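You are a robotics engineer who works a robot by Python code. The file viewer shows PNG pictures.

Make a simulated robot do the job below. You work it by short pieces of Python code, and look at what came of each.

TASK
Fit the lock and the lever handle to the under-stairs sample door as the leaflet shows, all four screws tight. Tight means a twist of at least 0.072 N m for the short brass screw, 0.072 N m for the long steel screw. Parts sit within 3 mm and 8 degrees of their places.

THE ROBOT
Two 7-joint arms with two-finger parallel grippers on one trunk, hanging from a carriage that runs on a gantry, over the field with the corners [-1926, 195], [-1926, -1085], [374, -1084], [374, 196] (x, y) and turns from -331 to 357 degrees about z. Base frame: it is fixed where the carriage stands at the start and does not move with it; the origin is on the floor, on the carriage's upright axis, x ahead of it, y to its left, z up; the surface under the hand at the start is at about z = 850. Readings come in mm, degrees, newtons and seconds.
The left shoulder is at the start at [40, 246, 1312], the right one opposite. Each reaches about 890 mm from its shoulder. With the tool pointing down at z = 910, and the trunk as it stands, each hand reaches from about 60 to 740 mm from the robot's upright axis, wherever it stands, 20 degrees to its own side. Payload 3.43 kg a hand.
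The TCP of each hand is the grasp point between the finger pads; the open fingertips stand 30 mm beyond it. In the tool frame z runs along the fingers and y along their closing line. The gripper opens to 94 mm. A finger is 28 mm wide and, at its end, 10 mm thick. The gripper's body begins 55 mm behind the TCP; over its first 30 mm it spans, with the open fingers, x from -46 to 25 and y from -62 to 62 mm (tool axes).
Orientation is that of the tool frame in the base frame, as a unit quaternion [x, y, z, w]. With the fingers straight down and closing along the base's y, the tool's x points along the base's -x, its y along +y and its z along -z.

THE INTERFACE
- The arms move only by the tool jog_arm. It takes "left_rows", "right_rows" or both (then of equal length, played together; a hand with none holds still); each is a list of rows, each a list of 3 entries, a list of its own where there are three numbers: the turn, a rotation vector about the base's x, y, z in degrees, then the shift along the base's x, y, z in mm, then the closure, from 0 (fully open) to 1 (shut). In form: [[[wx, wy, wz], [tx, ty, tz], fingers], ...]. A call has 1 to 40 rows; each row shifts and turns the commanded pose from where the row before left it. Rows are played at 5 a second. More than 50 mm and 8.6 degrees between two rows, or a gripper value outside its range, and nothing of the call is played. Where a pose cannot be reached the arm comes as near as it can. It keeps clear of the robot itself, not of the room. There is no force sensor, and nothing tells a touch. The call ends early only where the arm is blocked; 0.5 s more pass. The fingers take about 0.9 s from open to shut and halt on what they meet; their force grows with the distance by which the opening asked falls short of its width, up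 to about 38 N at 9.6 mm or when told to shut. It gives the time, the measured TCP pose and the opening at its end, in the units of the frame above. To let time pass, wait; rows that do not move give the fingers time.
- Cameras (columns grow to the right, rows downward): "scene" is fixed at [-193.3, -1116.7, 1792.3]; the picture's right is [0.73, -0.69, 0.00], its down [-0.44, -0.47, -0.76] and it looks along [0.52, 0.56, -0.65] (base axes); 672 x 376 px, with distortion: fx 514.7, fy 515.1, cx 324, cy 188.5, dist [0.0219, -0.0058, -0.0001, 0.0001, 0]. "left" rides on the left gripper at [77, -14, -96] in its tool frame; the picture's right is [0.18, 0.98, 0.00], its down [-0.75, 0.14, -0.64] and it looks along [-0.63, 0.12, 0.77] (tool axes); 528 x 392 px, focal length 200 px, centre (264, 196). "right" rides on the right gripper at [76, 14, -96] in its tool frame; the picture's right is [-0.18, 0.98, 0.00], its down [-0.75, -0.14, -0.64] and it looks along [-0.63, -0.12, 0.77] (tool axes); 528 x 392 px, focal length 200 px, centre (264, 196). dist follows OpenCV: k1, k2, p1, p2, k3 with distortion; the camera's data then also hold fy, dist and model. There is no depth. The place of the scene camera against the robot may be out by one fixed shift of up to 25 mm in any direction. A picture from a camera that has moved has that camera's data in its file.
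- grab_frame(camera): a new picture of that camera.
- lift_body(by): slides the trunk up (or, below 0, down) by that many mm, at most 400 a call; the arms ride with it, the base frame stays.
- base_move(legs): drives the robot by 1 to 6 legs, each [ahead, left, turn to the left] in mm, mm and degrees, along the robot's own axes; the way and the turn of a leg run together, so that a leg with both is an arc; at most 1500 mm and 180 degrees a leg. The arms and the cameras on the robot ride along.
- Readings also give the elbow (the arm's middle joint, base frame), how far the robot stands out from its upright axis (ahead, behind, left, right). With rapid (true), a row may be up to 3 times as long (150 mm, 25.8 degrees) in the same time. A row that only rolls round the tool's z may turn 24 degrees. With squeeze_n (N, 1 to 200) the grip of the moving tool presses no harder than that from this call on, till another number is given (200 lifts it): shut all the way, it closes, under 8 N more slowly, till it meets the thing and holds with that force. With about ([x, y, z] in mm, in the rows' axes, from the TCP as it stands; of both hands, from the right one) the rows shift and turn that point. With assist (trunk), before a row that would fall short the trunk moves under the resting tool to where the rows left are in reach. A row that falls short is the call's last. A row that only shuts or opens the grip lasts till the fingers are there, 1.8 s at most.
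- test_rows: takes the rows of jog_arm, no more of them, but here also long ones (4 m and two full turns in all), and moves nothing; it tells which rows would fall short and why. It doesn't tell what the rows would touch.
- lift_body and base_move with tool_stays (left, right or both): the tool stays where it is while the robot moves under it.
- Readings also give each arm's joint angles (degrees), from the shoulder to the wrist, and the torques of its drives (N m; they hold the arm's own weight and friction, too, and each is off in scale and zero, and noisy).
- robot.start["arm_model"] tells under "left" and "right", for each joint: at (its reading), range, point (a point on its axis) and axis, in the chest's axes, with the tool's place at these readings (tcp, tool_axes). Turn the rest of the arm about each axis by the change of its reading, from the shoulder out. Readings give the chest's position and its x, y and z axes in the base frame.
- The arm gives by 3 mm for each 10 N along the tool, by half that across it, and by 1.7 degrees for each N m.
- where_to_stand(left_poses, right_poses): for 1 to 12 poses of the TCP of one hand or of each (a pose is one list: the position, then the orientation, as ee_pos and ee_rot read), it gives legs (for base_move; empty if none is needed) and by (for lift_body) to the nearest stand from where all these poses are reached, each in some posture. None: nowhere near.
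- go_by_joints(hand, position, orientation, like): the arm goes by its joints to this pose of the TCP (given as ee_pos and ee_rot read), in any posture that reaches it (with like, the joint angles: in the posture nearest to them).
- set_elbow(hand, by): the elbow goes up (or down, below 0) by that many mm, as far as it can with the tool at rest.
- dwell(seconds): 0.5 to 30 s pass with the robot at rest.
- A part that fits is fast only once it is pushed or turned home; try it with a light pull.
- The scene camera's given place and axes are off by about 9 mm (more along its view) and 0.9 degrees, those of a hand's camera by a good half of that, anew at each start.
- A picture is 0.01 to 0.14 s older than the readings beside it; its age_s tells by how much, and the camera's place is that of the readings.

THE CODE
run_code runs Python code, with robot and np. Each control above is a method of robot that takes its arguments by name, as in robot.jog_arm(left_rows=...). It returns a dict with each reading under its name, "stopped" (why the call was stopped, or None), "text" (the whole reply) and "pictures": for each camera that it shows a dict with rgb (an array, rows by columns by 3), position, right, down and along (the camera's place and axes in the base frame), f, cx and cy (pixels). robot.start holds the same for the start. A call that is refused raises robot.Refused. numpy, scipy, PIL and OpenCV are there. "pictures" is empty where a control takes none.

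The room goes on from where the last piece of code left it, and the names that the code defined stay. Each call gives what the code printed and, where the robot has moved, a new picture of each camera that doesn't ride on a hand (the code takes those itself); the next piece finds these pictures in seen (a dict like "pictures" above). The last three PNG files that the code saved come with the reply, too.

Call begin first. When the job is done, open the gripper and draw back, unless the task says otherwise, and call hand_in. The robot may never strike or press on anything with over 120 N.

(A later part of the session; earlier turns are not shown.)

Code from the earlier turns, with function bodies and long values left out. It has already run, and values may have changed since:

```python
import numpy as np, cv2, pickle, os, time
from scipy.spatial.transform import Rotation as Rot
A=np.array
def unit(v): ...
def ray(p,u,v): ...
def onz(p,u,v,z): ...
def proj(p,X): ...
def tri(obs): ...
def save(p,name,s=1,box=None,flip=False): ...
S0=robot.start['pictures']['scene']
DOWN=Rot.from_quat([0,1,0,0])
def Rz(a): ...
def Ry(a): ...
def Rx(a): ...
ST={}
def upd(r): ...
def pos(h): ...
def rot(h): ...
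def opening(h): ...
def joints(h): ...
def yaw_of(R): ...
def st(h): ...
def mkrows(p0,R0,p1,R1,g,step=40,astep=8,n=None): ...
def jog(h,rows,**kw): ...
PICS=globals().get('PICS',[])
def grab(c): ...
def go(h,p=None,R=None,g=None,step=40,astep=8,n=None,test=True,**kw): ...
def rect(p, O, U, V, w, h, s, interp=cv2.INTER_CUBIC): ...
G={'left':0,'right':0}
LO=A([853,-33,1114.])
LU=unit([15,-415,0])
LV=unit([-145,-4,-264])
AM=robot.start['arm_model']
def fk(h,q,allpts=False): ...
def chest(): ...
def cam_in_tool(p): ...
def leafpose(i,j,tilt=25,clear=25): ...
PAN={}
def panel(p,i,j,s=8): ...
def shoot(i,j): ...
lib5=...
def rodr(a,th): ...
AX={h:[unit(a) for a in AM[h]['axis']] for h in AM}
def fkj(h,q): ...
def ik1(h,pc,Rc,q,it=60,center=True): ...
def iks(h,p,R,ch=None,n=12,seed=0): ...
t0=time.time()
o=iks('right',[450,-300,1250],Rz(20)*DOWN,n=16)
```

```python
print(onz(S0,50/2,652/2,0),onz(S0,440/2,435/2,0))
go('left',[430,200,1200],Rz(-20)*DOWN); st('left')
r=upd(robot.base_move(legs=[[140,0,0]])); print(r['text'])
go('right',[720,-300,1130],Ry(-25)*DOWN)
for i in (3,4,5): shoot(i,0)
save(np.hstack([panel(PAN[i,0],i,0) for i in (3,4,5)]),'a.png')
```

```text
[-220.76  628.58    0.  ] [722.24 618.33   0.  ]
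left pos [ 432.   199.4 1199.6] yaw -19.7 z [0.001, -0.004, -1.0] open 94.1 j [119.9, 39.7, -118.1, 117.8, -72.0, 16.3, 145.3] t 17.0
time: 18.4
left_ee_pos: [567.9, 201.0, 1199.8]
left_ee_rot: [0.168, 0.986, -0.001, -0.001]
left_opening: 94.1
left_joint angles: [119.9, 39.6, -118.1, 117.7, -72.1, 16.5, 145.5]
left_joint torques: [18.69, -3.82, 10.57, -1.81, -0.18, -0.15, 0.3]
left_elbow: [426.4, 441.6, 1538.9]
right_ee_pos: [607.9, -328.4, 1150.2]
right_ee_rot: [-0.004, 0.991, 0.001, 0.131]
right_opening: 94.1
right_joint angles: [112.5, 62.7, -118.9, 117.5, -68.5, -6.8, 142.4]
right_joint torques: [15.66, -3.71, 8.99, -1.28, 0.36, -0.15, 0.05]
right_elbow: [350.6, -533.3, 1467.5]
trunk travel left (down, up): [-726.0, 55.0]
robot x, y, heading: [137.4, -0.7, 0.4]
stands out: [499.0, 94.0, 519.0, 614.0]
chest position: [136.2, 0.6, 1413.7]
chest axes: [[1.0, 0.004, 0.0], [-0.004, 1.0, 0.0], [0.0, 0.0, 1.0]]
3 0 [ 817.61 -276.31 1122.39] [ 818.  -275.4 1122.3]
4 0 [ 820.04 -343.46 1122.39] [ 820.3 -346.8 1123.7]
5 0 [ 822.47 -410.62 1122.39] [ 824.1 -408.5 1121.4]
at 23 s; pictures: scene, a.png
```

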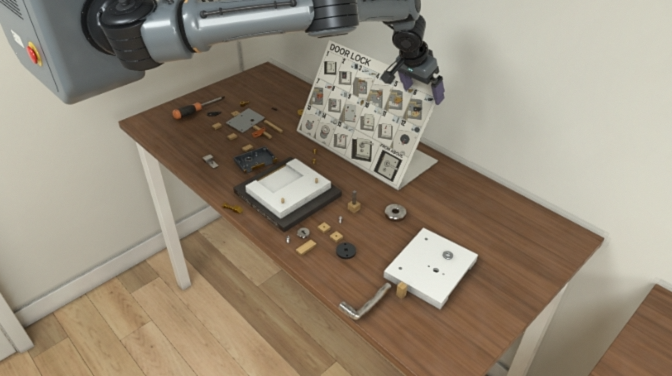

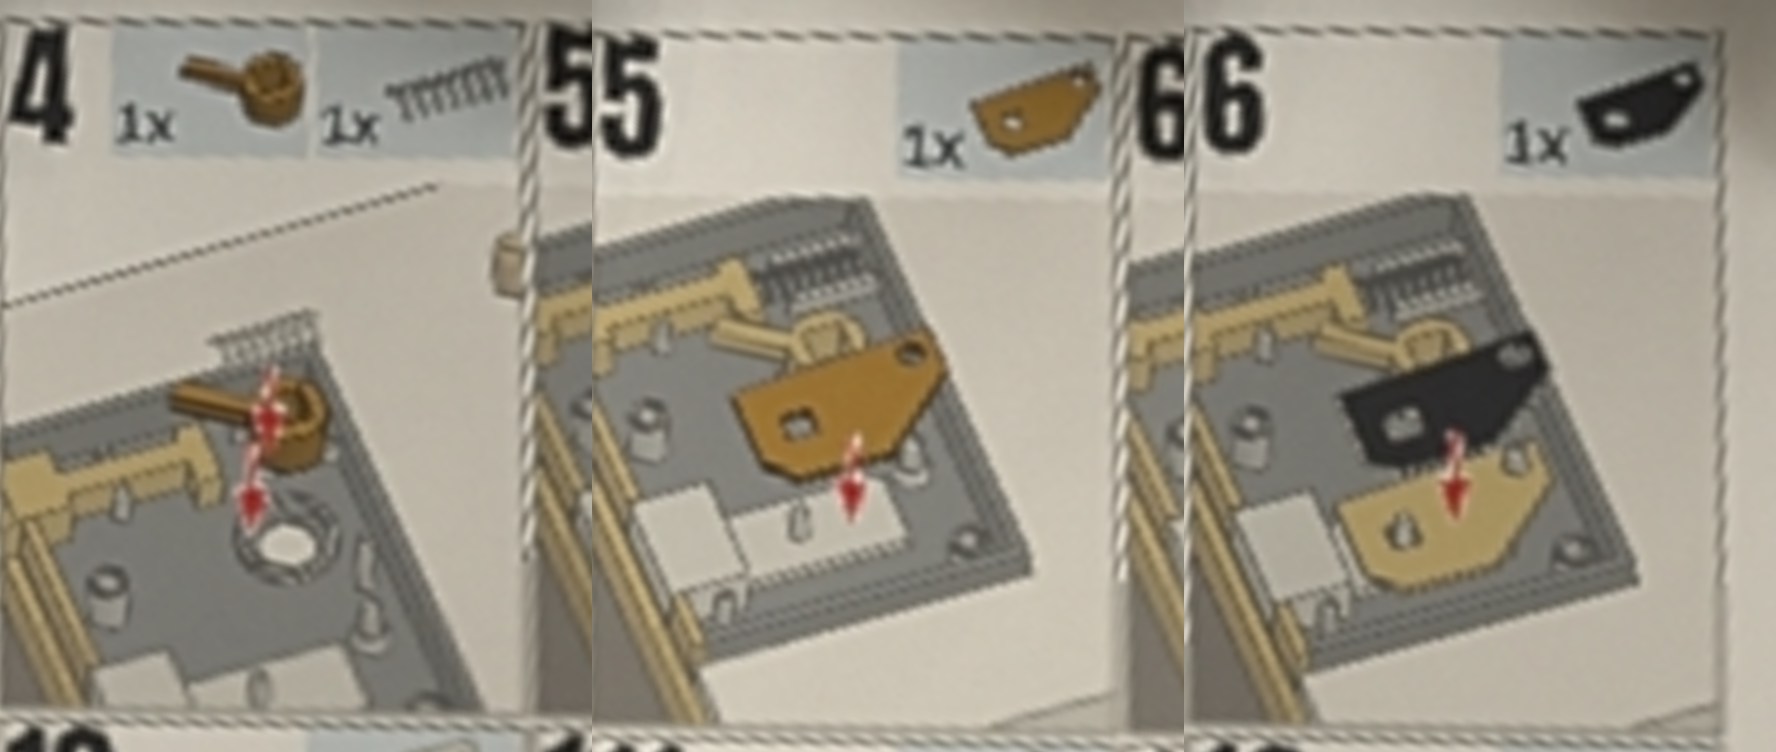

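```python
for i in (2,1,0): shoot(i,0)
save(np.hstack([panel(PAN[i,0],i,0) for i in (0,1,2)]),'a.png')
for i in range(6): shoot(i,1)
save(np.hstack([panel(PAN[i,1],i,1) for i in (0,1,2)]),'b.png')
save(np.hstack([panel(PAN[i,1],i,1) for i in (3,4,5)]),'c.png')
```

```text
2 0 [ 815.19 -209.15 1122.39] [ 814.8 -208.9 1123.8]
1 0 [ 812.76 -142.   1122.39] [ 814.3 -141.9 1122.7]
0 0 [ 810.33  -74.84 1122.39] [ 812.   -73.9 1122.3]
0 1 [ 768.45  -76.   1046.14] [ 768.9  -78.7 1046.1]
1 1 [ 770.88 -143.15 1046.14] [ 769.5 -141.5 1044.1]
2 1 [ 773.31 -210.31 1046.14] [ 774.3 -209.9 1042.8]
3 1 [ 775.73 -277.46 1046.14] [ 772.7 -276.8 1049.4]
4 1 [ 778.16 -344.62 1046.14] [ 776.9 -346.7 1044.9]
5 1 [ 780.59 -411.78 1046.14] [ 781.4 -411.3 1046.8]
at 32 s; pictures: scene, a.png, b.png, c.png
```

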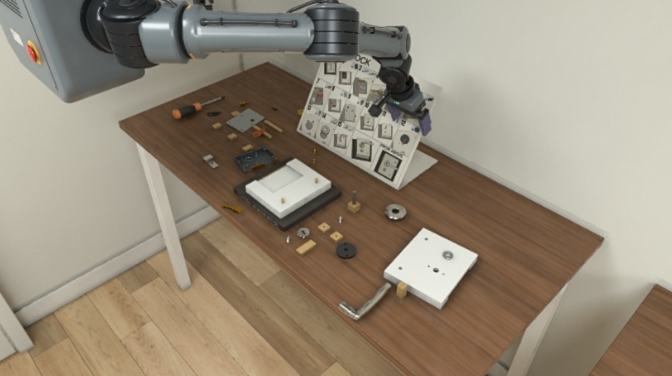

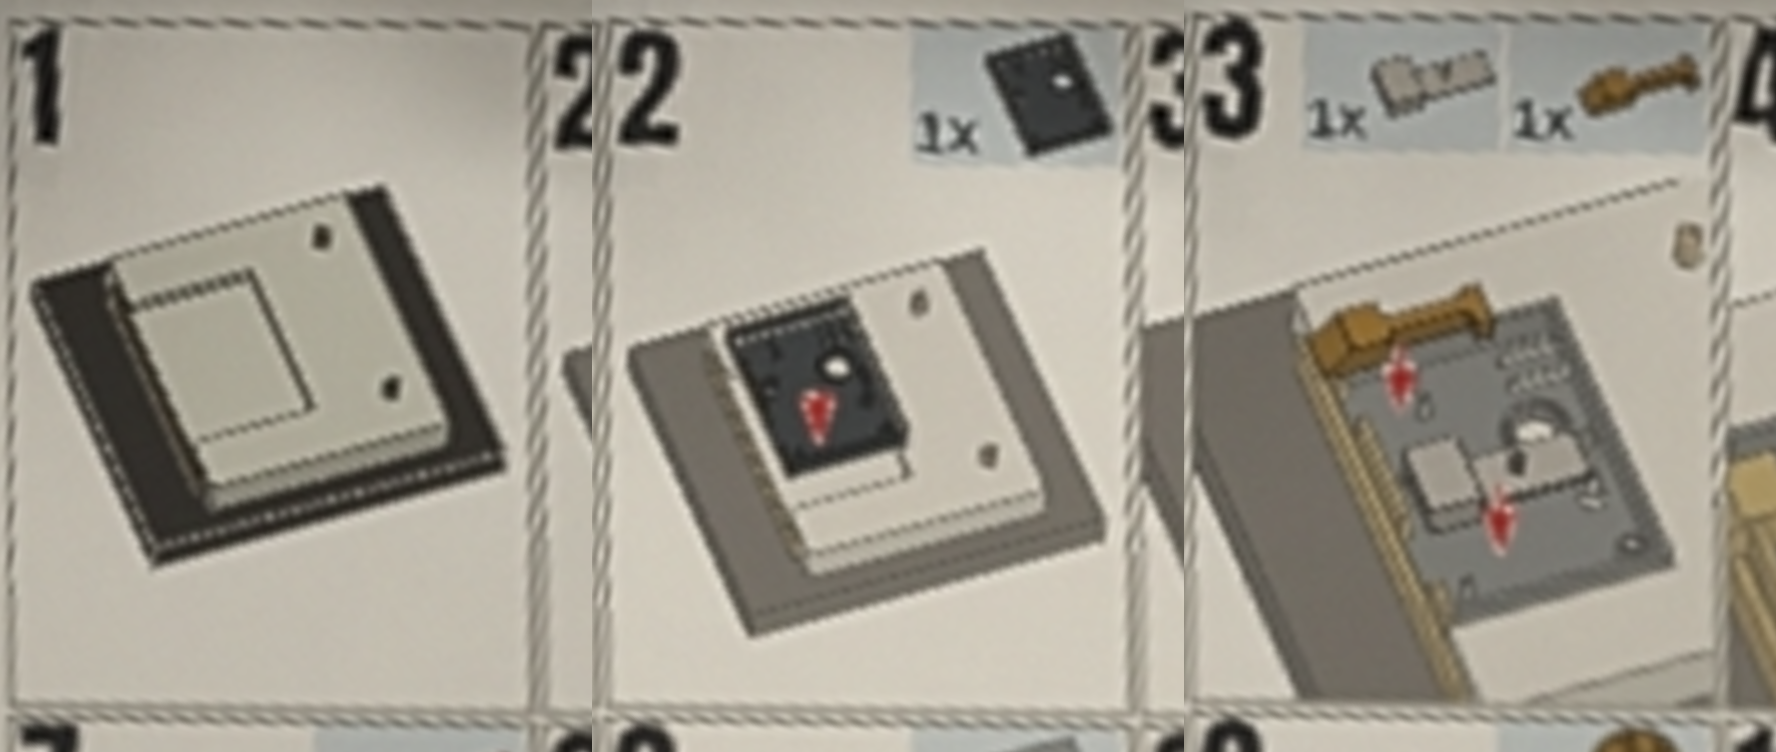

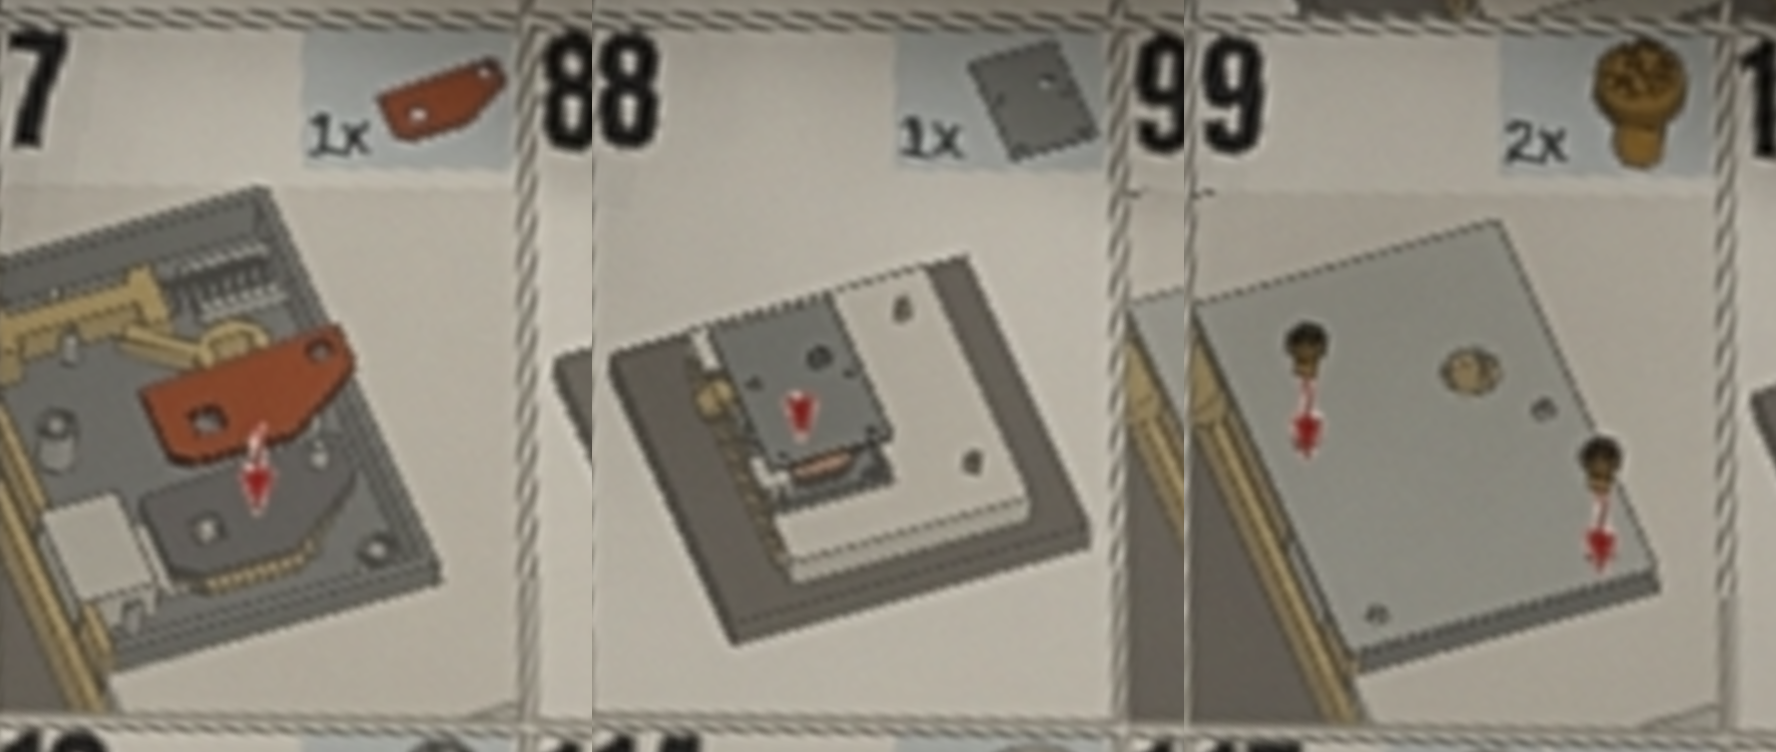

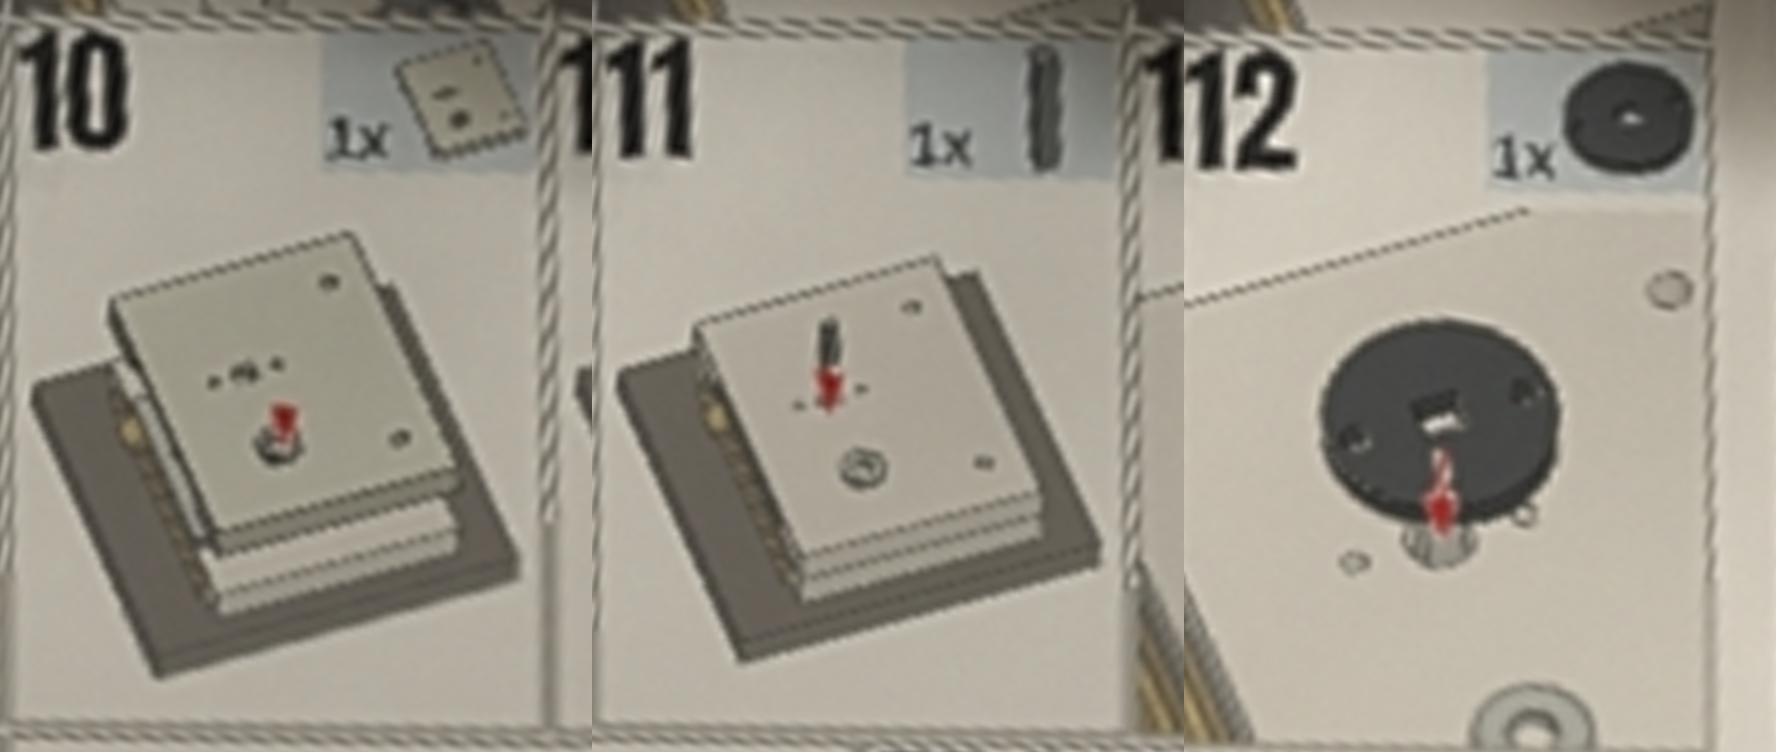

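```python
for i in (5,4,3,2,1,0): shoot(i,2)
save(np.hstack([panel(PAN[i,2],i,2) for i in (0,1,2)]),'b.png')
save(np.hstack([rect(PAN[3,2],LO+LU*(0+67.2*3)+LV*(24+87*2),LU,LV,105,94,8),rect(PAN[5,2],LO+LU*(0+67.2*4.5)+LV*(24+87*2),LU,LV,105,94,8)]),'c.png')
go('right',[620,-150,1080],Ry(-25)*DOWN)
```

```text
5 2 [ 738.71 -412.93  969.89] [ 738.8 -414.4  971.2]
4 2 [ 736.28 -345.78  969.89] [ 736.2 -347.   968.8]
3 2 [ 733.85 -278.62  969.89] [ 733.9 -278.4  974.9]
2 2 [ 731.43 -211.46  969.89] [ 730.9 -209.7  966.7]
1 2 [ 729.   -144.31  969.89] [ 726.9 -142.8  970. ]
0 2 [726.57 -77.15 969.89] [728.9 -77.5 969.7]
at 39 s; pictures: scene, b.png, c.png
```

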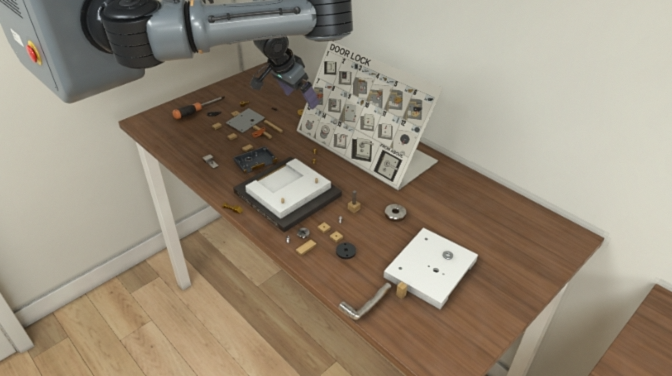

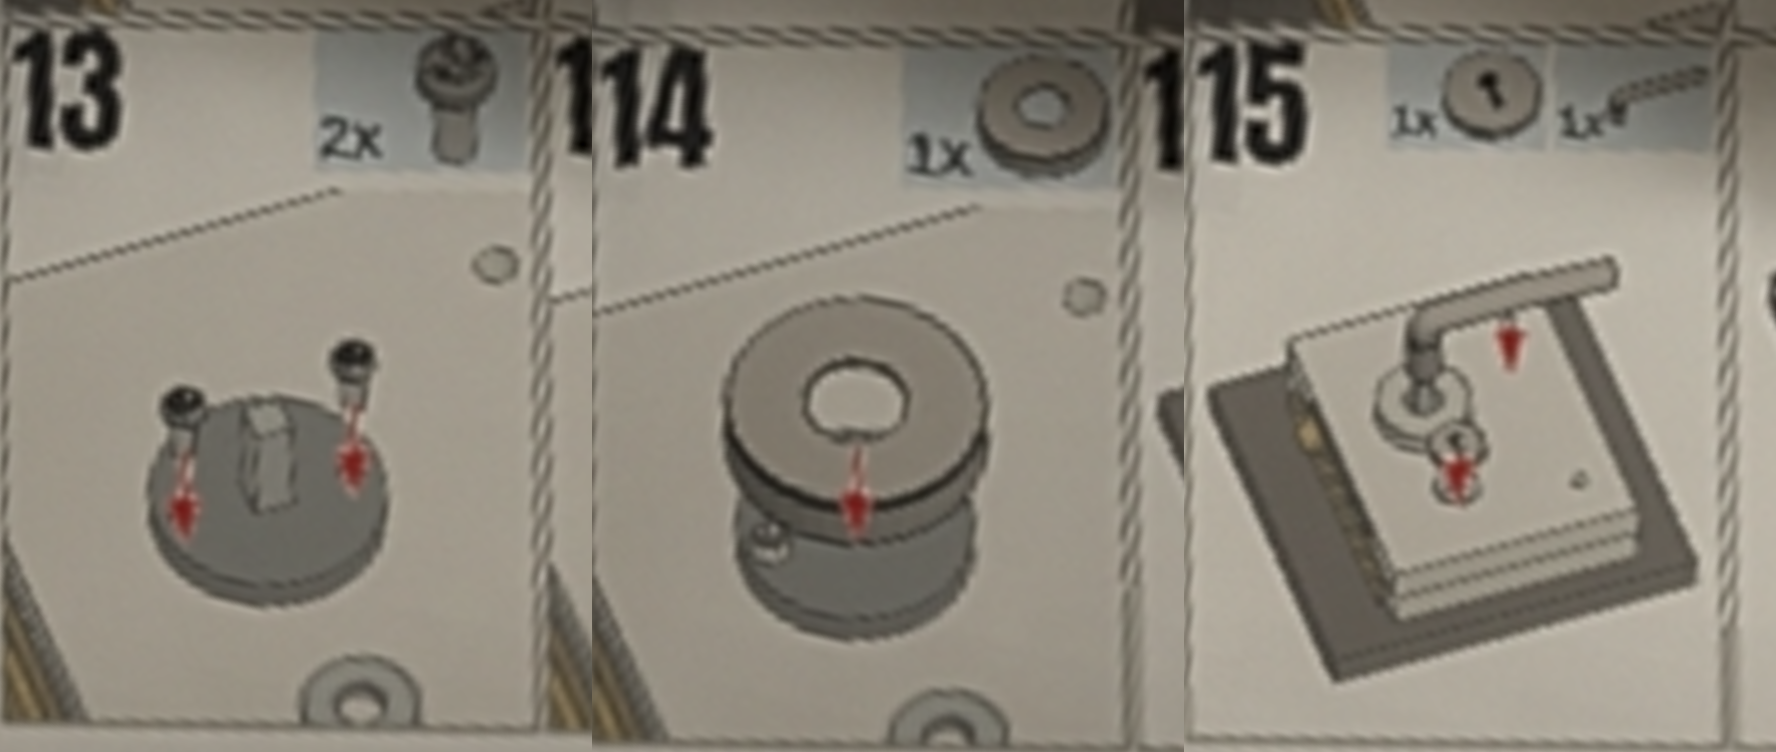

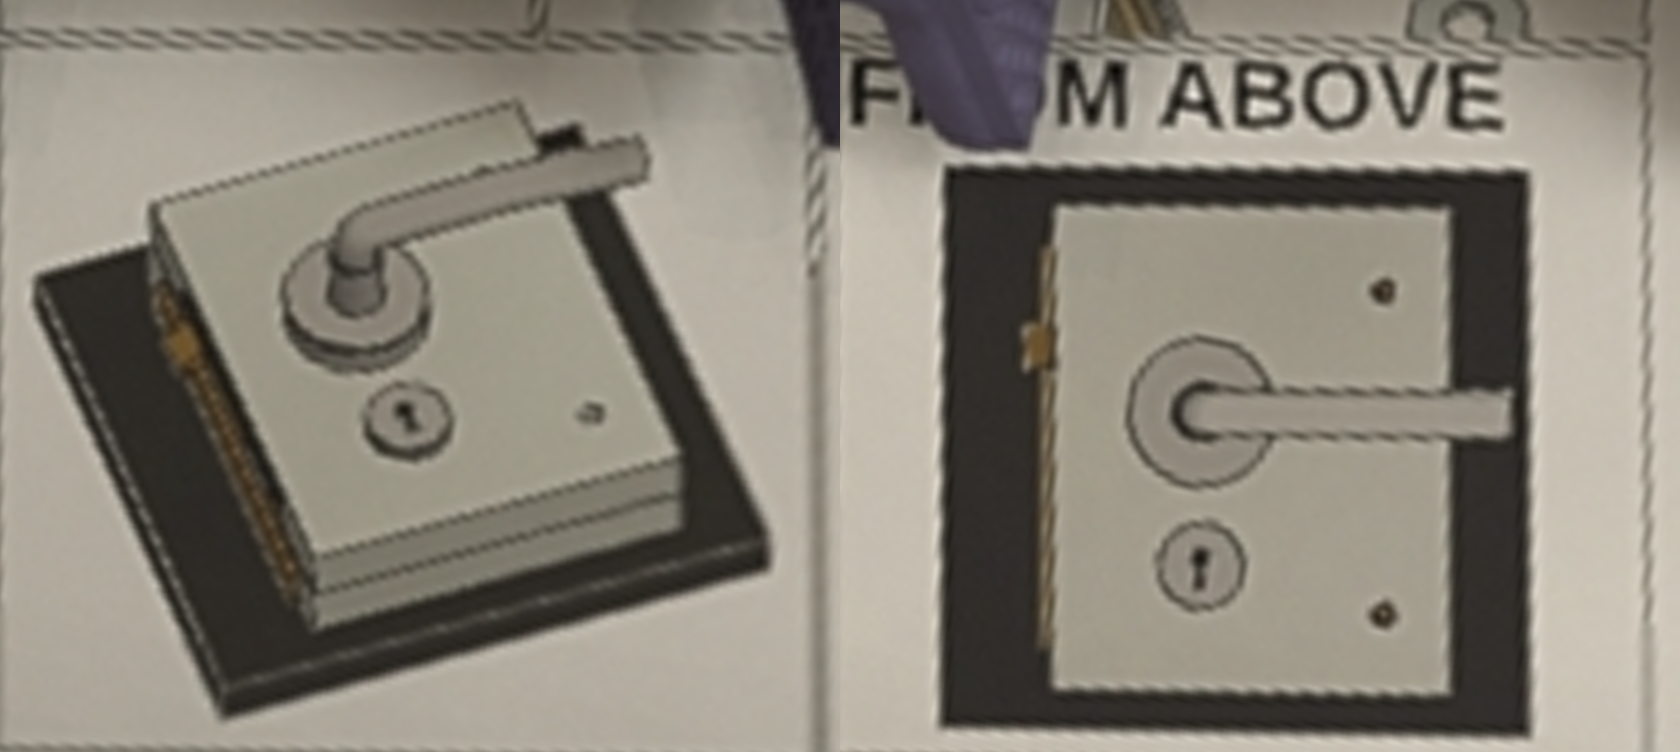

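```python
go('right',[520,-200,1000],DOWN)
def fkw(h):
    c,C=chest(); p,R=fk(h,joints(h)); return C@p+c
def show(h,tag=''):
    print(tag,pos(h),np.degrees((rot(h)*DOWN.inv()).as_rotvec()),'fk',fkw(h),ST['chest position'],ST['time'])
show('right')
ims=[]
for k in range(4):
    jog('right',[[[0,0,0],[0,0,0],0]]); show('right','zero'); ims.append(grab('right'))
for k in range(2):
    upd(robot.dwell(seconds=0.5)); show('right','dwell'); ims.append(grab('right'))
for k in range(6):
    jog('right',[[[0,0,0],[0.5,0,0],0]]); show('right','+.5x'); ims.append(grab('right'))
for k in range(6):
    jog('right',[[[0,0,0],[-0.5,0,0],0]]); show('right','-.5x'); ims.append(grab('right'))
for p in ims: print(p['position']-p['tcp'],p['along'].tolist())
save(ims[0],'a.png',2,flip=True)
```

```text
[ 520.7 -201.3  998.8] [ 0.11  0.34 -0.11] fk [ 520.37 -201.12  998.19] [137.0, 0.9, 1406.0] 39.9
zero [ 520.3 -201.4  998.5] [-0.11  0.23 -0.11] fk [ 519.84 -201.39  997.43] [136.9, 0.8, 1406.0] 40.1
zero [ 520.5 -201.3  998.5] [-0.11  0.23 -0.11] fk [ 519.84 -201.39  997.43] [136.9, 0.8, 1406.0] 40.4
zero [ 520.6 -201.2  998.5] [ 0.    0.23 -0.11] fk [ 520.44 -201.72  997.33] [136.9, 0.8, 1406.0] 40.7
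zero [ 520.6 -201.2  998.5] [ 0.    0.23 -0.11] fk [ 519.84 -201.39  997.43] [136.9, 0.8, 1406.0] 41.0
dwell [ 520.6 -201.3  998.5] [ 0.    0.23 -0.11] fk [ 519.84 -201.39  997.43] [136.9, 0.8, 1406.0] 41.5
dwell [ 520.6 -201.3  998.5] [ 0.    0.23 -0.11] fk [ 519.84 -201.39  997.43] [136.9, 0.8, 1406.0] 42.0
+.5x [ 520.6 -201.3  998.5] [ 0.    0.23 -0.11] fk [ 519.84 -201.39  997.43] [136.9, 0.8, 1406.0] 42.3
+.5x [ 520.8 -203.   999.5] [ 0.    0.23 -0.11] fk [ 520.79 -202.58  997.23] [136.9, 0.8, 1406.0] 42.7
+.5x [ 522.2 -202.6  998.3] [ 0.    0.23 -0.11] fk [ 522.13 -202.8   997.03] [136.9, 0.8, 1406.0] 43.2
+.5x [ 522.2 -202.6  998.3] [ 0.    0.23 -0.11] fk [ 522.28 -202.37  997.03] [136.9, 0.8, 1406.0] 43.5
+.5x [ 522.2 -202.6  998.3] [ 0.    0.23 -0.11] fk [ 521.88 -202.48  996.42] [136.9, 0.8, 1406.0] 43.8
+.5x [ 523.3 -201.7  999.2] [ 0.11  0.23 -0.11] fk [ 522.11 -201.89  997.63] [136.9, 0.9, 1406.1] 44.2
-.5x [ 521.2 -203.   997. ] [ 0.    0.23 -0.11] fk [ 521.68 -202.92  996.39] [136.9, 0.8, 1406.0] 44.7
-.5x [ 521.2 -202.9  997.1] [ 0.    0.23 -0.11] fk [ 521.73 -202.92  996.43] [136.9, 0.8, 1406.0] 45.0
-.5x [ 521.5 -202.6  997.4] [ 0.    0.23 -0.11] fk [ 521.54 -201.34  996.99] [136.9, 0.9, 1406.0] 45.5
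-.5x [ 521.4 -202.6  997.4] [ 0.    0.23 -0.11] fk [ 521.54 -201.44  996.99] [136.9, 0.8, 1406.0] 45.8
-.5x [ 519.4 -202.9  998.6] [ 0.    0.23 -0.11] fk [ 519.23 -201.81  996.19] [136.9, 0.8, 1406.0] 46.2
-.5x [ 519.4 -202.9  998.6] [ 0.    0.23 -0.11] fk [ 519.27 -201.81  996.23] [136.9, 0.8, 1406.0] 46.5
[-74.7  13.3  97.8] [0.6244, -0.1186, -0.7721]
[-74.7  13.4  97.8] [0.6246, -0.1188, -0.7719]
[-74.8  13.3  97.8] [0.6247, -0.1188, -0.7718]
[-74.8  13.3  97.8] [0.6248, -0.1188, -0.7717]
[-74.8  13.4  97.8] [0.6248, -0.1188, -0.7717]
[-74.8  13.4  97.8] [0.6248, -0.1188, -0.7717]
[-74.8  13.4  97.8] [0.6248, -0.1188, -0.7717]
[-74.9  14.8  95.7] [0.6259, -0.1195, -0.7707]
[-75.3  14.4  96.4] [0.6277, -0.119, -0.7693]
[-75.4  14.4  96.3] [0.6277, -0.119, -0.7693]
[-75.4  14.4  96.3] [0.6277, -0.119, -0.7693]
[-76.1  12.4  97.4] [0.6257, -0.1188, -0.771]
[-74.9  14.   97.9] [0.6275, -0.1196, -0.7694]
[-74.9  14.   97.8] [0.6276, -0.1193, -0.7694]
[-75.5  13.2  97.8] [0.6266, -0.12, -0.7701]
[-75.5  13.3  97.8] [0.6265, -0.12, -0.7702]
[-74.6  14.2  96.4] [0.627, -0.117, -0.7702]
[-74.6  14.2  96.3] [0.6268, -0.117, -0.7704]
at 47 s; pictures: scene, a.png
```

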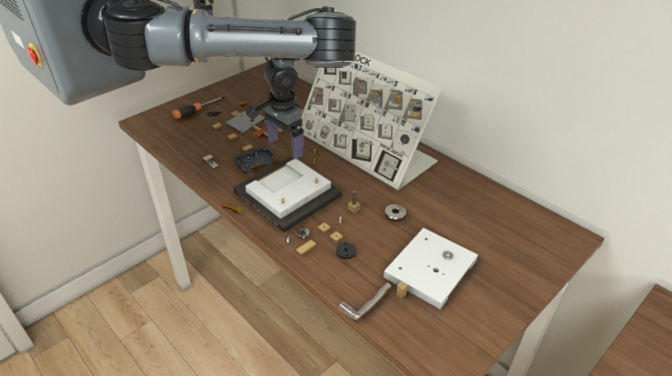

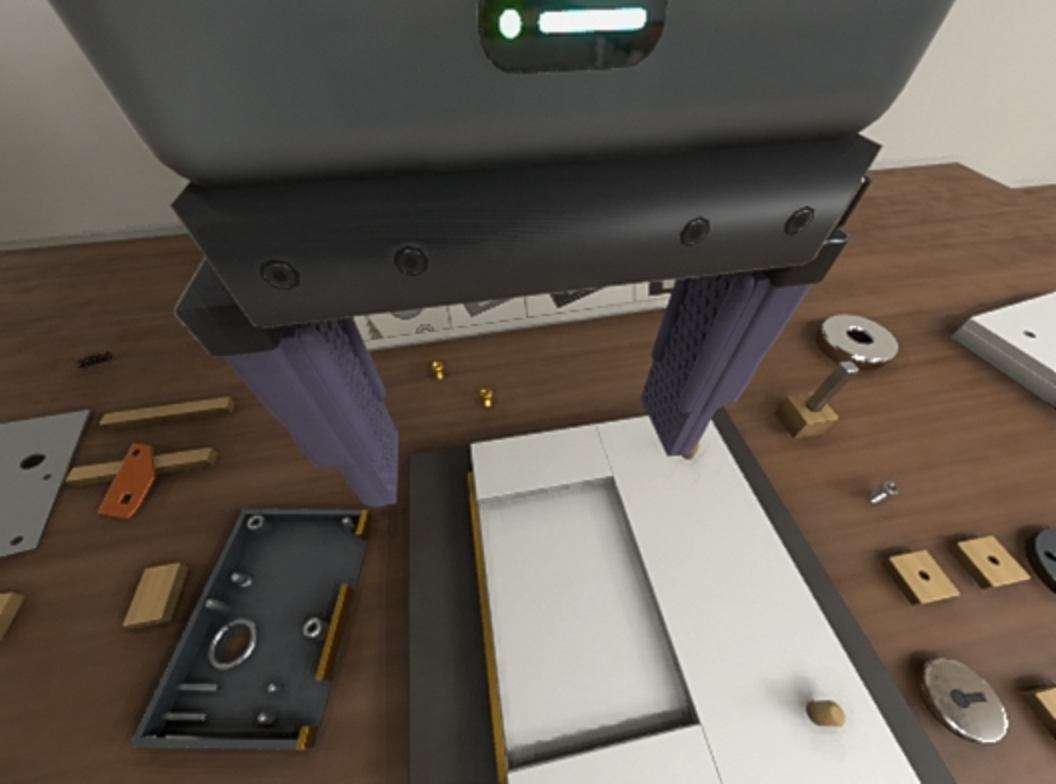

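```python
def gray(p): return cv2.cvtColor(np.asarray(p['rgb'],np.uint8),cv2.COLOR_RGB2GRAY)
p0=ims[0]; g0=gray(p0)
mask=np.zeros_like(g0); mask[5:135,5:-5]=255
pts=cv2.goodFeaturesToTrack(g0,100,0.03,6,mask=mask)
X0=A([onz(p0,u,v,858) for u,v in pts[:,0]])
for p in ims:
    q,s,e=cv2.calcOpticalFlowPyrLK(g0,gray(p),pts,None,winSize=(15,15))
    X1=A([onz(p0,u,v,858) for u,v in q[:,0]])
    print(np.median(X0-X1,0), p['position']-p0['position'])
```

```text
[0. 0. 0.] [0. 0. 0.]
[0.26 0.01 0.  ] [0.2 0.2 0. ]
[0.36 0.06 0.  ] [0.2 0.2 0. ]
[0.41 0.11 0.  ] [0.2 0.2 0. ]
[0.4  0.08 0.  ] [0.2 0.2 0. ]
[0.38 0.05 0.  ] [0.2 0.2 0. ]
[0.38 0.08 0.  ] [0.2 0.2 0. ]
[ 0.95 -0.64  0.  ] [ 0.3 -0.1 -1.1]
[ 1.7  -1.65  0.  ] [ 1.3 -0.1 -1.6]
[ 1.66 -1.52  0.  ] [ 1.2 -0.1 -1.7]
[ 1.65 -1.66  0.  ] [ 1.2 -0.1 -1.7]
[ 2.45 -0.36  0.  ] [ 1.6 -1.2  0.3]
[ 1.68 -1.61  0.  ] [ 0.7 -0.9 -1.4]
[ 1.6  -1.63  0.  ] [ 0.7 -0.8 -1.4]
[ 0.95 -0.92  0.  ] [ 0.4 -1.3 -1.1]
[ 0.89 -0.9   0.  ] [ 0.3 -1.2 -1.1]
[-0.42 -0.62  0.  ] [-0.8 -0.6 -1.3]
[-0.55 -0.91  0.  ] [-0.8 -0.6 -1.4]
at 47 s; pictures: none, as the robot has not moved
```

```python
lib6=r'''
CMD=globals().get('CMD',{})
def sync(h): CMD[h]=[pos(h),rot(h)]
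def cpos(h): return CMD[h][0].copy()
def crot(h): return CMD[h][1]
def play(h,rows,**kw):
    r=None
    for i in range(0,len(rows),40):
        ch=rows[i:i+40]
        r=upd(robot.jog_arm(**{h+'_rows':ch},**kw))
        for w,t,g in ch:
            CMD[h][0]=CMD[h][0]+A(t); CMD[h][1]=Rot.from_rotvec(np.radians(w))*CMD[h][1]; G[h]=g
        if r.get('stopped'):
            sync(h); raise RuntimeError('stopped '+str(r['stopped']))
    return r
def pathrows(p0,R0,way,g,step=40,astep=8):
    rows=[]
    for p,R in way:
        if p is None:p=p0
        if R is None:R=R0
        w=(R*R0.inv()).as_rotvec()
        rows+=mkrows(p0,R0,p,R,g,step,astep); p0=A(p,float);R0=R
    return rows
def chk(h,rows):
    # test in coarse rows
    t=robot.test_rows(**{h+'_rows':rows[:40]})
    if 'every row is in reach' not in t['text']: raise RuntimeError(t['text'])
def go(h,p=None,R=None,g=None,step=40,astep=8,n=None,test=True,filt=0.0,settle=0,**kw):
    p0,R0=CMD[h]
    if p is None:p=p0
    if R is None:R=R0
    if g is None:g=G[h]
    rows=mkrows(p0,R0,p,R,g,step,astep,n)
    if test: chk(h,rows)
    rows+=[[[0,0,0],[0,0,0],float(g)]]*settle
    r=play(h,rows,**kw)
    if filt:
        CMD[h][0]=CMD[h][0]+filt*(pos(h)-CMD[h][0])
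        CMD[h][1]=Rot.from_rotvec(filt*(rot(h)*CMD[h][1].inv()).as_rotvec())*CMD[h][1]
    return r
def Y(a): return Rz(a)*DOWN
def curyaw(h):
    # unwrapped yaw, using joint 7
    y=yaw_of(crot(h)); est={'right':140-joints(h)[6],'left':-140+joints(h)[6]}[h]+ST['robot x, y, heading'][2]
    if h=='left': est=LEFTYAW(joints(h)[6])
    return y+360*np.round((est-y)/360)
def goy(h,p,yaw,tilt=None,**kw):
    # go to p with the tool down and an unwrapped yaw; long turns are split
    y0=curyaw(h); p0=cpos(h); p=p0 if p is None else A(p,float)
    k=int(np.ceil(abs(yaw-y0)/150)) or 1
    for i in range(1,k+1):
        R=Y(y0+(yaw-y0)*i/k)
        if tilt is not None and i==k: R=Rz(yaw)*Ry(tilt)*DOWN
        r=go(h,p0+(p-p0)*i/k,R,**kw)
    return r
def err(h): return pos(h)-cpos(h), np.degrees((rot(h)*crot(h).inv()).as_rotvec())
def grab(c):
    r=robot.grab_frame(camera=c); p=dict(r['pictures'][c])
    if c!='scene':
        p['tcp']=pos(c); p['R']=rot(c).as_matrix(); p['open']=opening(c); p['cmd']=cpos(c); p['cmdR']=crot(c).as_matrix(); p['q']=joints(c); p['chest']=chest()
    p['cam']=c; p['id']=len(PICS); p['t']=ST['time']; PICS.append(p)
    return p
def base(legs,**kw):
    r=upd(robot.base_move(legs=legs,**kw)); sync('left'); sync('right'); print('base',ST['robot x, y, heading'],ST['chest position']); return r
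def lift(by,**kw):
    r=upd(robot.lift_body(by=by,**kw)); sync('left'); sync('right'); print('chest',ST['chest position']); return r
'''
open('lib6.py','w').write(lib6); exec(lib6)
sync('left');sync('right')
SUR=[]
def sur(h,p,yaw,tilt=None):
    goy(h,p,yaw,tilt,settle=2); q=grab(h); SUR.append(q); e=err(h); print(q['id'],p,yaw,'err',e[0],e[1],'j',np.round(joints(h)).astype(int).tolist(),ST['chest position'][2]); return q
for p_,y_ in [([560,-200,970],0),([490,-200,970],0),([490,-130,970],30),([490,-200,970],60),([490,-200,970],90),([490,-160,970],120),([450,-200,970],150),([450,-200,970],180),([470,-200,970],210),([490,-220,970],240),([490,-240,970],270)]:
    sur('right',p_,y_)
save(np.vstack([np.hstack([SUR[i]['rgb'][::-1,::-1] for i in r_]) for r_ in [(0,2,4),(6,8,10)]]),'a.png')
```

```text
38 [560, -200, 970] 0 err [ 1.2  1.5 -1.5] [ 0.11  0.   -0.11] j [84, 38, -114, 104, -64, -12, 155] 1406.1
39 [490, -200, 970] 0 err [ 0.7 -0.6  2.4] [ 0.   -0.23 -0.11] j [83, 43, -116, 118, -65, -19, 162] 1409.3
40 [490, -130, 970] 30 err [ 1.5  1.1 -0.4] [0.19 0.17 0.13] j [83, 30, -116, 113, -65, -17, 141] 1409.8
41 [490, -200, 970] 60 err [1.2 0.6 0.8] [0.4  0.23 0.  ] j [89, 41, -123, 118, -60, -16, 104] 1401.5
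42 [490, -200, 970] 90 err [ 0.2  0.7 -0.3] [-0.08 -0.08 -0.08] j [91, 39, -126, 119, -58, -15, 75] 1400.8
43 [490, -160, 970] 120 err [-1.4  0.  -0.9] [-0.1   0.06 -0.  ] j [89, 32, -125, 116, -58, -15, 50] 1410.4
44 [450, -200, 970] 150 err [-0.7  0.2 -0.8] [-0.03 -0.11 -0.13] j [88, 41, -126, 124, -58, -22, 18] 1410.1
45 [450, -200, 970] 180 err [-0.6  0.   1.2] [-0.   -0.11  0.11] j [87, 41, -125, 124, -59, -22, -12] 1409.9
46 [470, -200, 970] 210 err [-2.   1.3 -1.4] [0.11 0.03 0.02] j [90, 40, -126, 122, -59, -18, -43] 1405.1
47 [490, -220, 970] 240 err [ 0.2  1.4 -0.6] [-0.06  0.1   0.  ] j [90, 42, -126, 118, -57, -16, -79] 1411.0
48 [490, -240, 970] 270 err [ 0.9  0.8 -1.4] [-0.24  0.08 -0.16] j [89, 46, -125, 118, -58, -17, -113] 1413.0
at 61 s; pictures: scene, a.png
```

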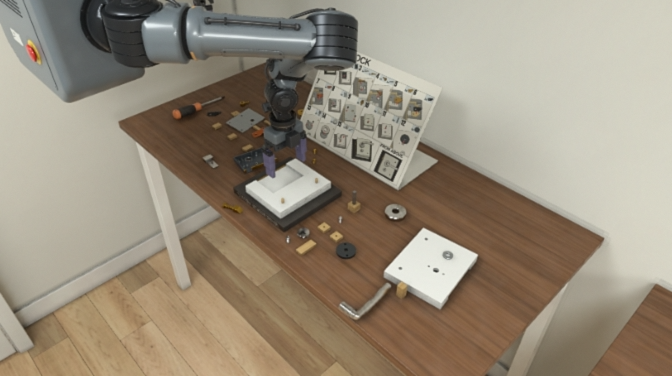

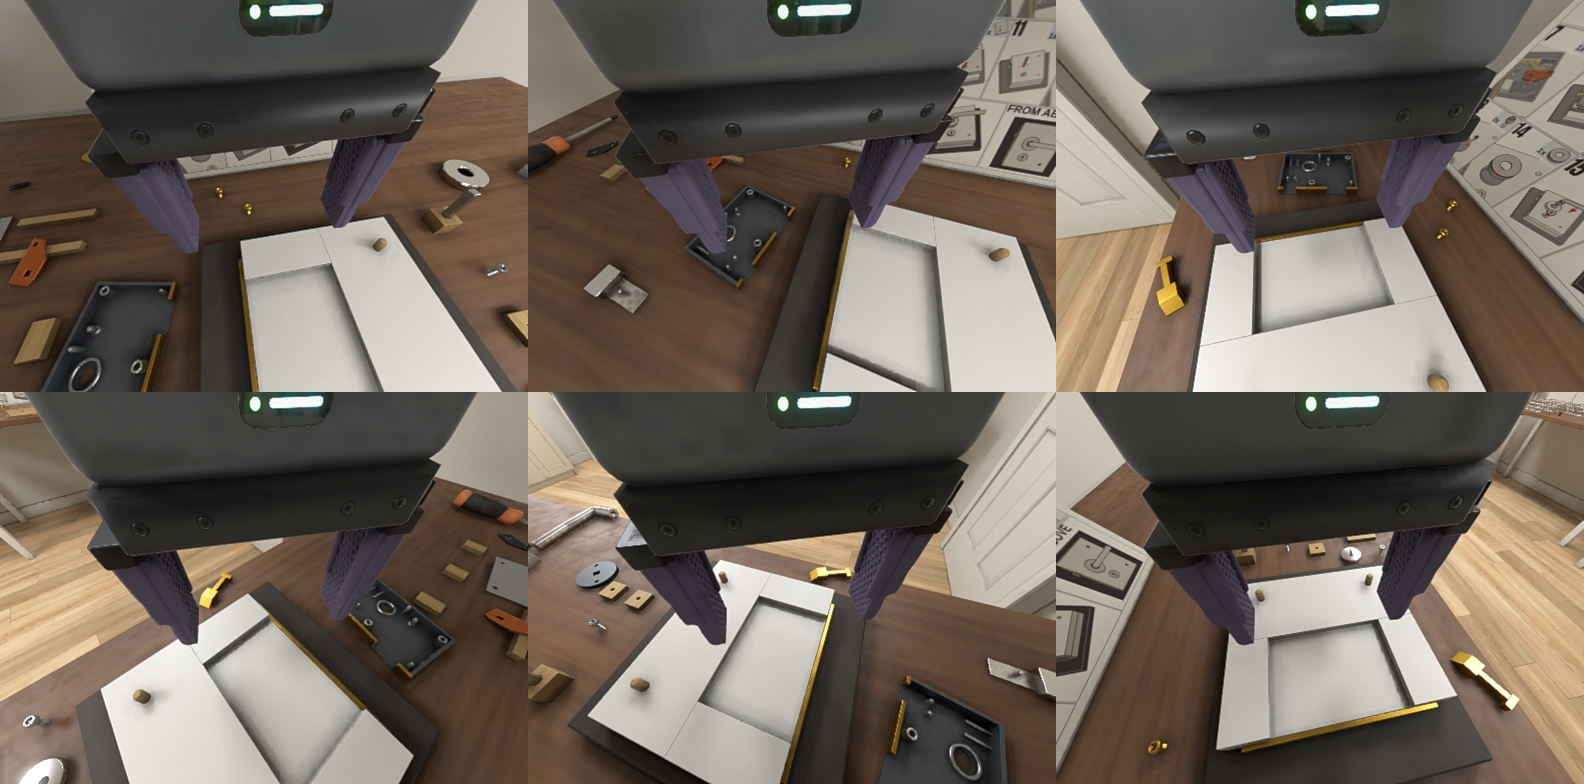

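```python
lib7=r'''
def curyaw(h):
    q=joints(h).copy(); q7=q[6]; q[6]=0
    R=Rot.from_matrix(chest()[1]@fk(h,q)[1]); y0=yaw_of(R)
    est=(y0%360-q7) if h=='right' else (y0%360-360+q7)
    y=yaw_of(crot(h)); return y+360*np.round((est-y)/360)
def flip(p):
    if p['cam']=='scene' or p.get('flipped'): return p
    p['rgb']=np.ascontiguousarray(np.asarray(p['rgb'])[::-1,::-1]); p['right']=-A(p['right']); p['down']=-A(p['down']); p['cx']=263.5; p['cy']=195.5; p['flipped']=True
    p['raw']=(A(p['position'],float),np.stack([p['right'],p['down'],p['along']],1))
    return p
_grab0=grab
def grab(c): return flip(_grab0(c))
def sheet(ps,name,cols=3,s=1,box=None):
    ims=[np.asarray(p['rgb'] if isinstance(p,dict) else p) for p in ps]
    if box: ims=[i[box[1]:box[3],box[0]:box[2]] for i in ims]
    ims=[cv2.resize(i,None,fx=s,fy=s,interpolation=cv2.INTER_CUBIC) if s!=1 else i.copy() for i in ims]
    for i,p in zip(ims,ps):
        if isinstance(p,dict): cv2.putText(i,str(p['id']),(5,20),0,0.7,(255,255,0),2)
    while len(ims)%cols: ims.append(np.zeros_like(ims[0]))
    save(np.vstack([np.hstack(ims[i:i+cols]) for i in range(0,len(ims),cols)]),name)
'''
open('lib7.py','w').write(lib7); exec(lib7)
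for p in PICS: flip(p)
print(curyaw('right'),curyaw('left'))
n0=len(SUR)
for p_,y_ in [([480,-400,990],270),([450,-420,990],180),([480,-420,990],90),([520,-420,990],0),([620,-440,1000],0),([600,-600,990],0),([520,-660,990],60),([400,-640,990],120),([400,-620,990],200),([480,-680,990],270)]:
    try: sur('right',p_,y_)
    except RuntimeError as e: print(p_,y_,e)
sheet(SUR[n0:n0+6],'a.png'); sheet(SUR[n0+6:],'b.png')
```

```text
270.0 -19.339118589526116
49 [480, -400, 990] 270 err [ 1.5  2.7 -0.6] [-0.16  0.   -0.16] j [90, 74, -122, 115, -61, -13, -142] 1412.7
50 [450, -420, 990] 180 err [0.6 0.  0.4] [-0.   -0.   -0.23] j [82, 82, -114, 118, -62, -15, -57] 1417.3
51 [480, -420, 990] 90 err [0.2 0.2 1.4] [ 0.    0.   -0.08] j [82, 78, -111, 113, -63, -13, 33] 1414.1
52 [520, -420, 990] 0 err [-0.6  0.9 -0.2] [-0.11 -0.11 -0.23] j [75, 73, -102, 106, -66, -11, 121] 1418.0
53 [620, -440, 1000] 0 err [ 1.7  0.7 -1.1] [-0.11 -0.11 -0.11] j [77, 60, -98, 83, -70, -4, 113] 1412.9
54 [600, -600, 990] 0 err [-1.   1.1  0.8] [ 0.11 -0.    0.11] j [78, 66, -102, 62, -66, 6, 89] 1409.6
55 [520, -660, 990] 60 err [ 0.2 -0.9  0.2] [ 0.    0.   -0.16] j [82, 78, -112, 68, -62, 9, 24] 1411.3
56 [400, -640, 990] 120 err [-0.3  0.2 -0.5] [-0.1   0.06 -0.  ] j [79, 98, -110, 92, -59, 0, -35] 1411.2
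57 [400, -620, 990] 200 err [-1.  -0.7 -0.1] [-0.19 -0.27 -0.08] j [71, 98, -102, 97, -58, -1, -112] 1406.8
58 [480, -680, 990] 270 err [-0.4 -1.4 -0.3] [-0.16 -0.16 -0.16] j [-56, 121, -16, 80, -15, 27, -156] 1408.3
at 87 s; pictures: scene, a.png, b.png
```

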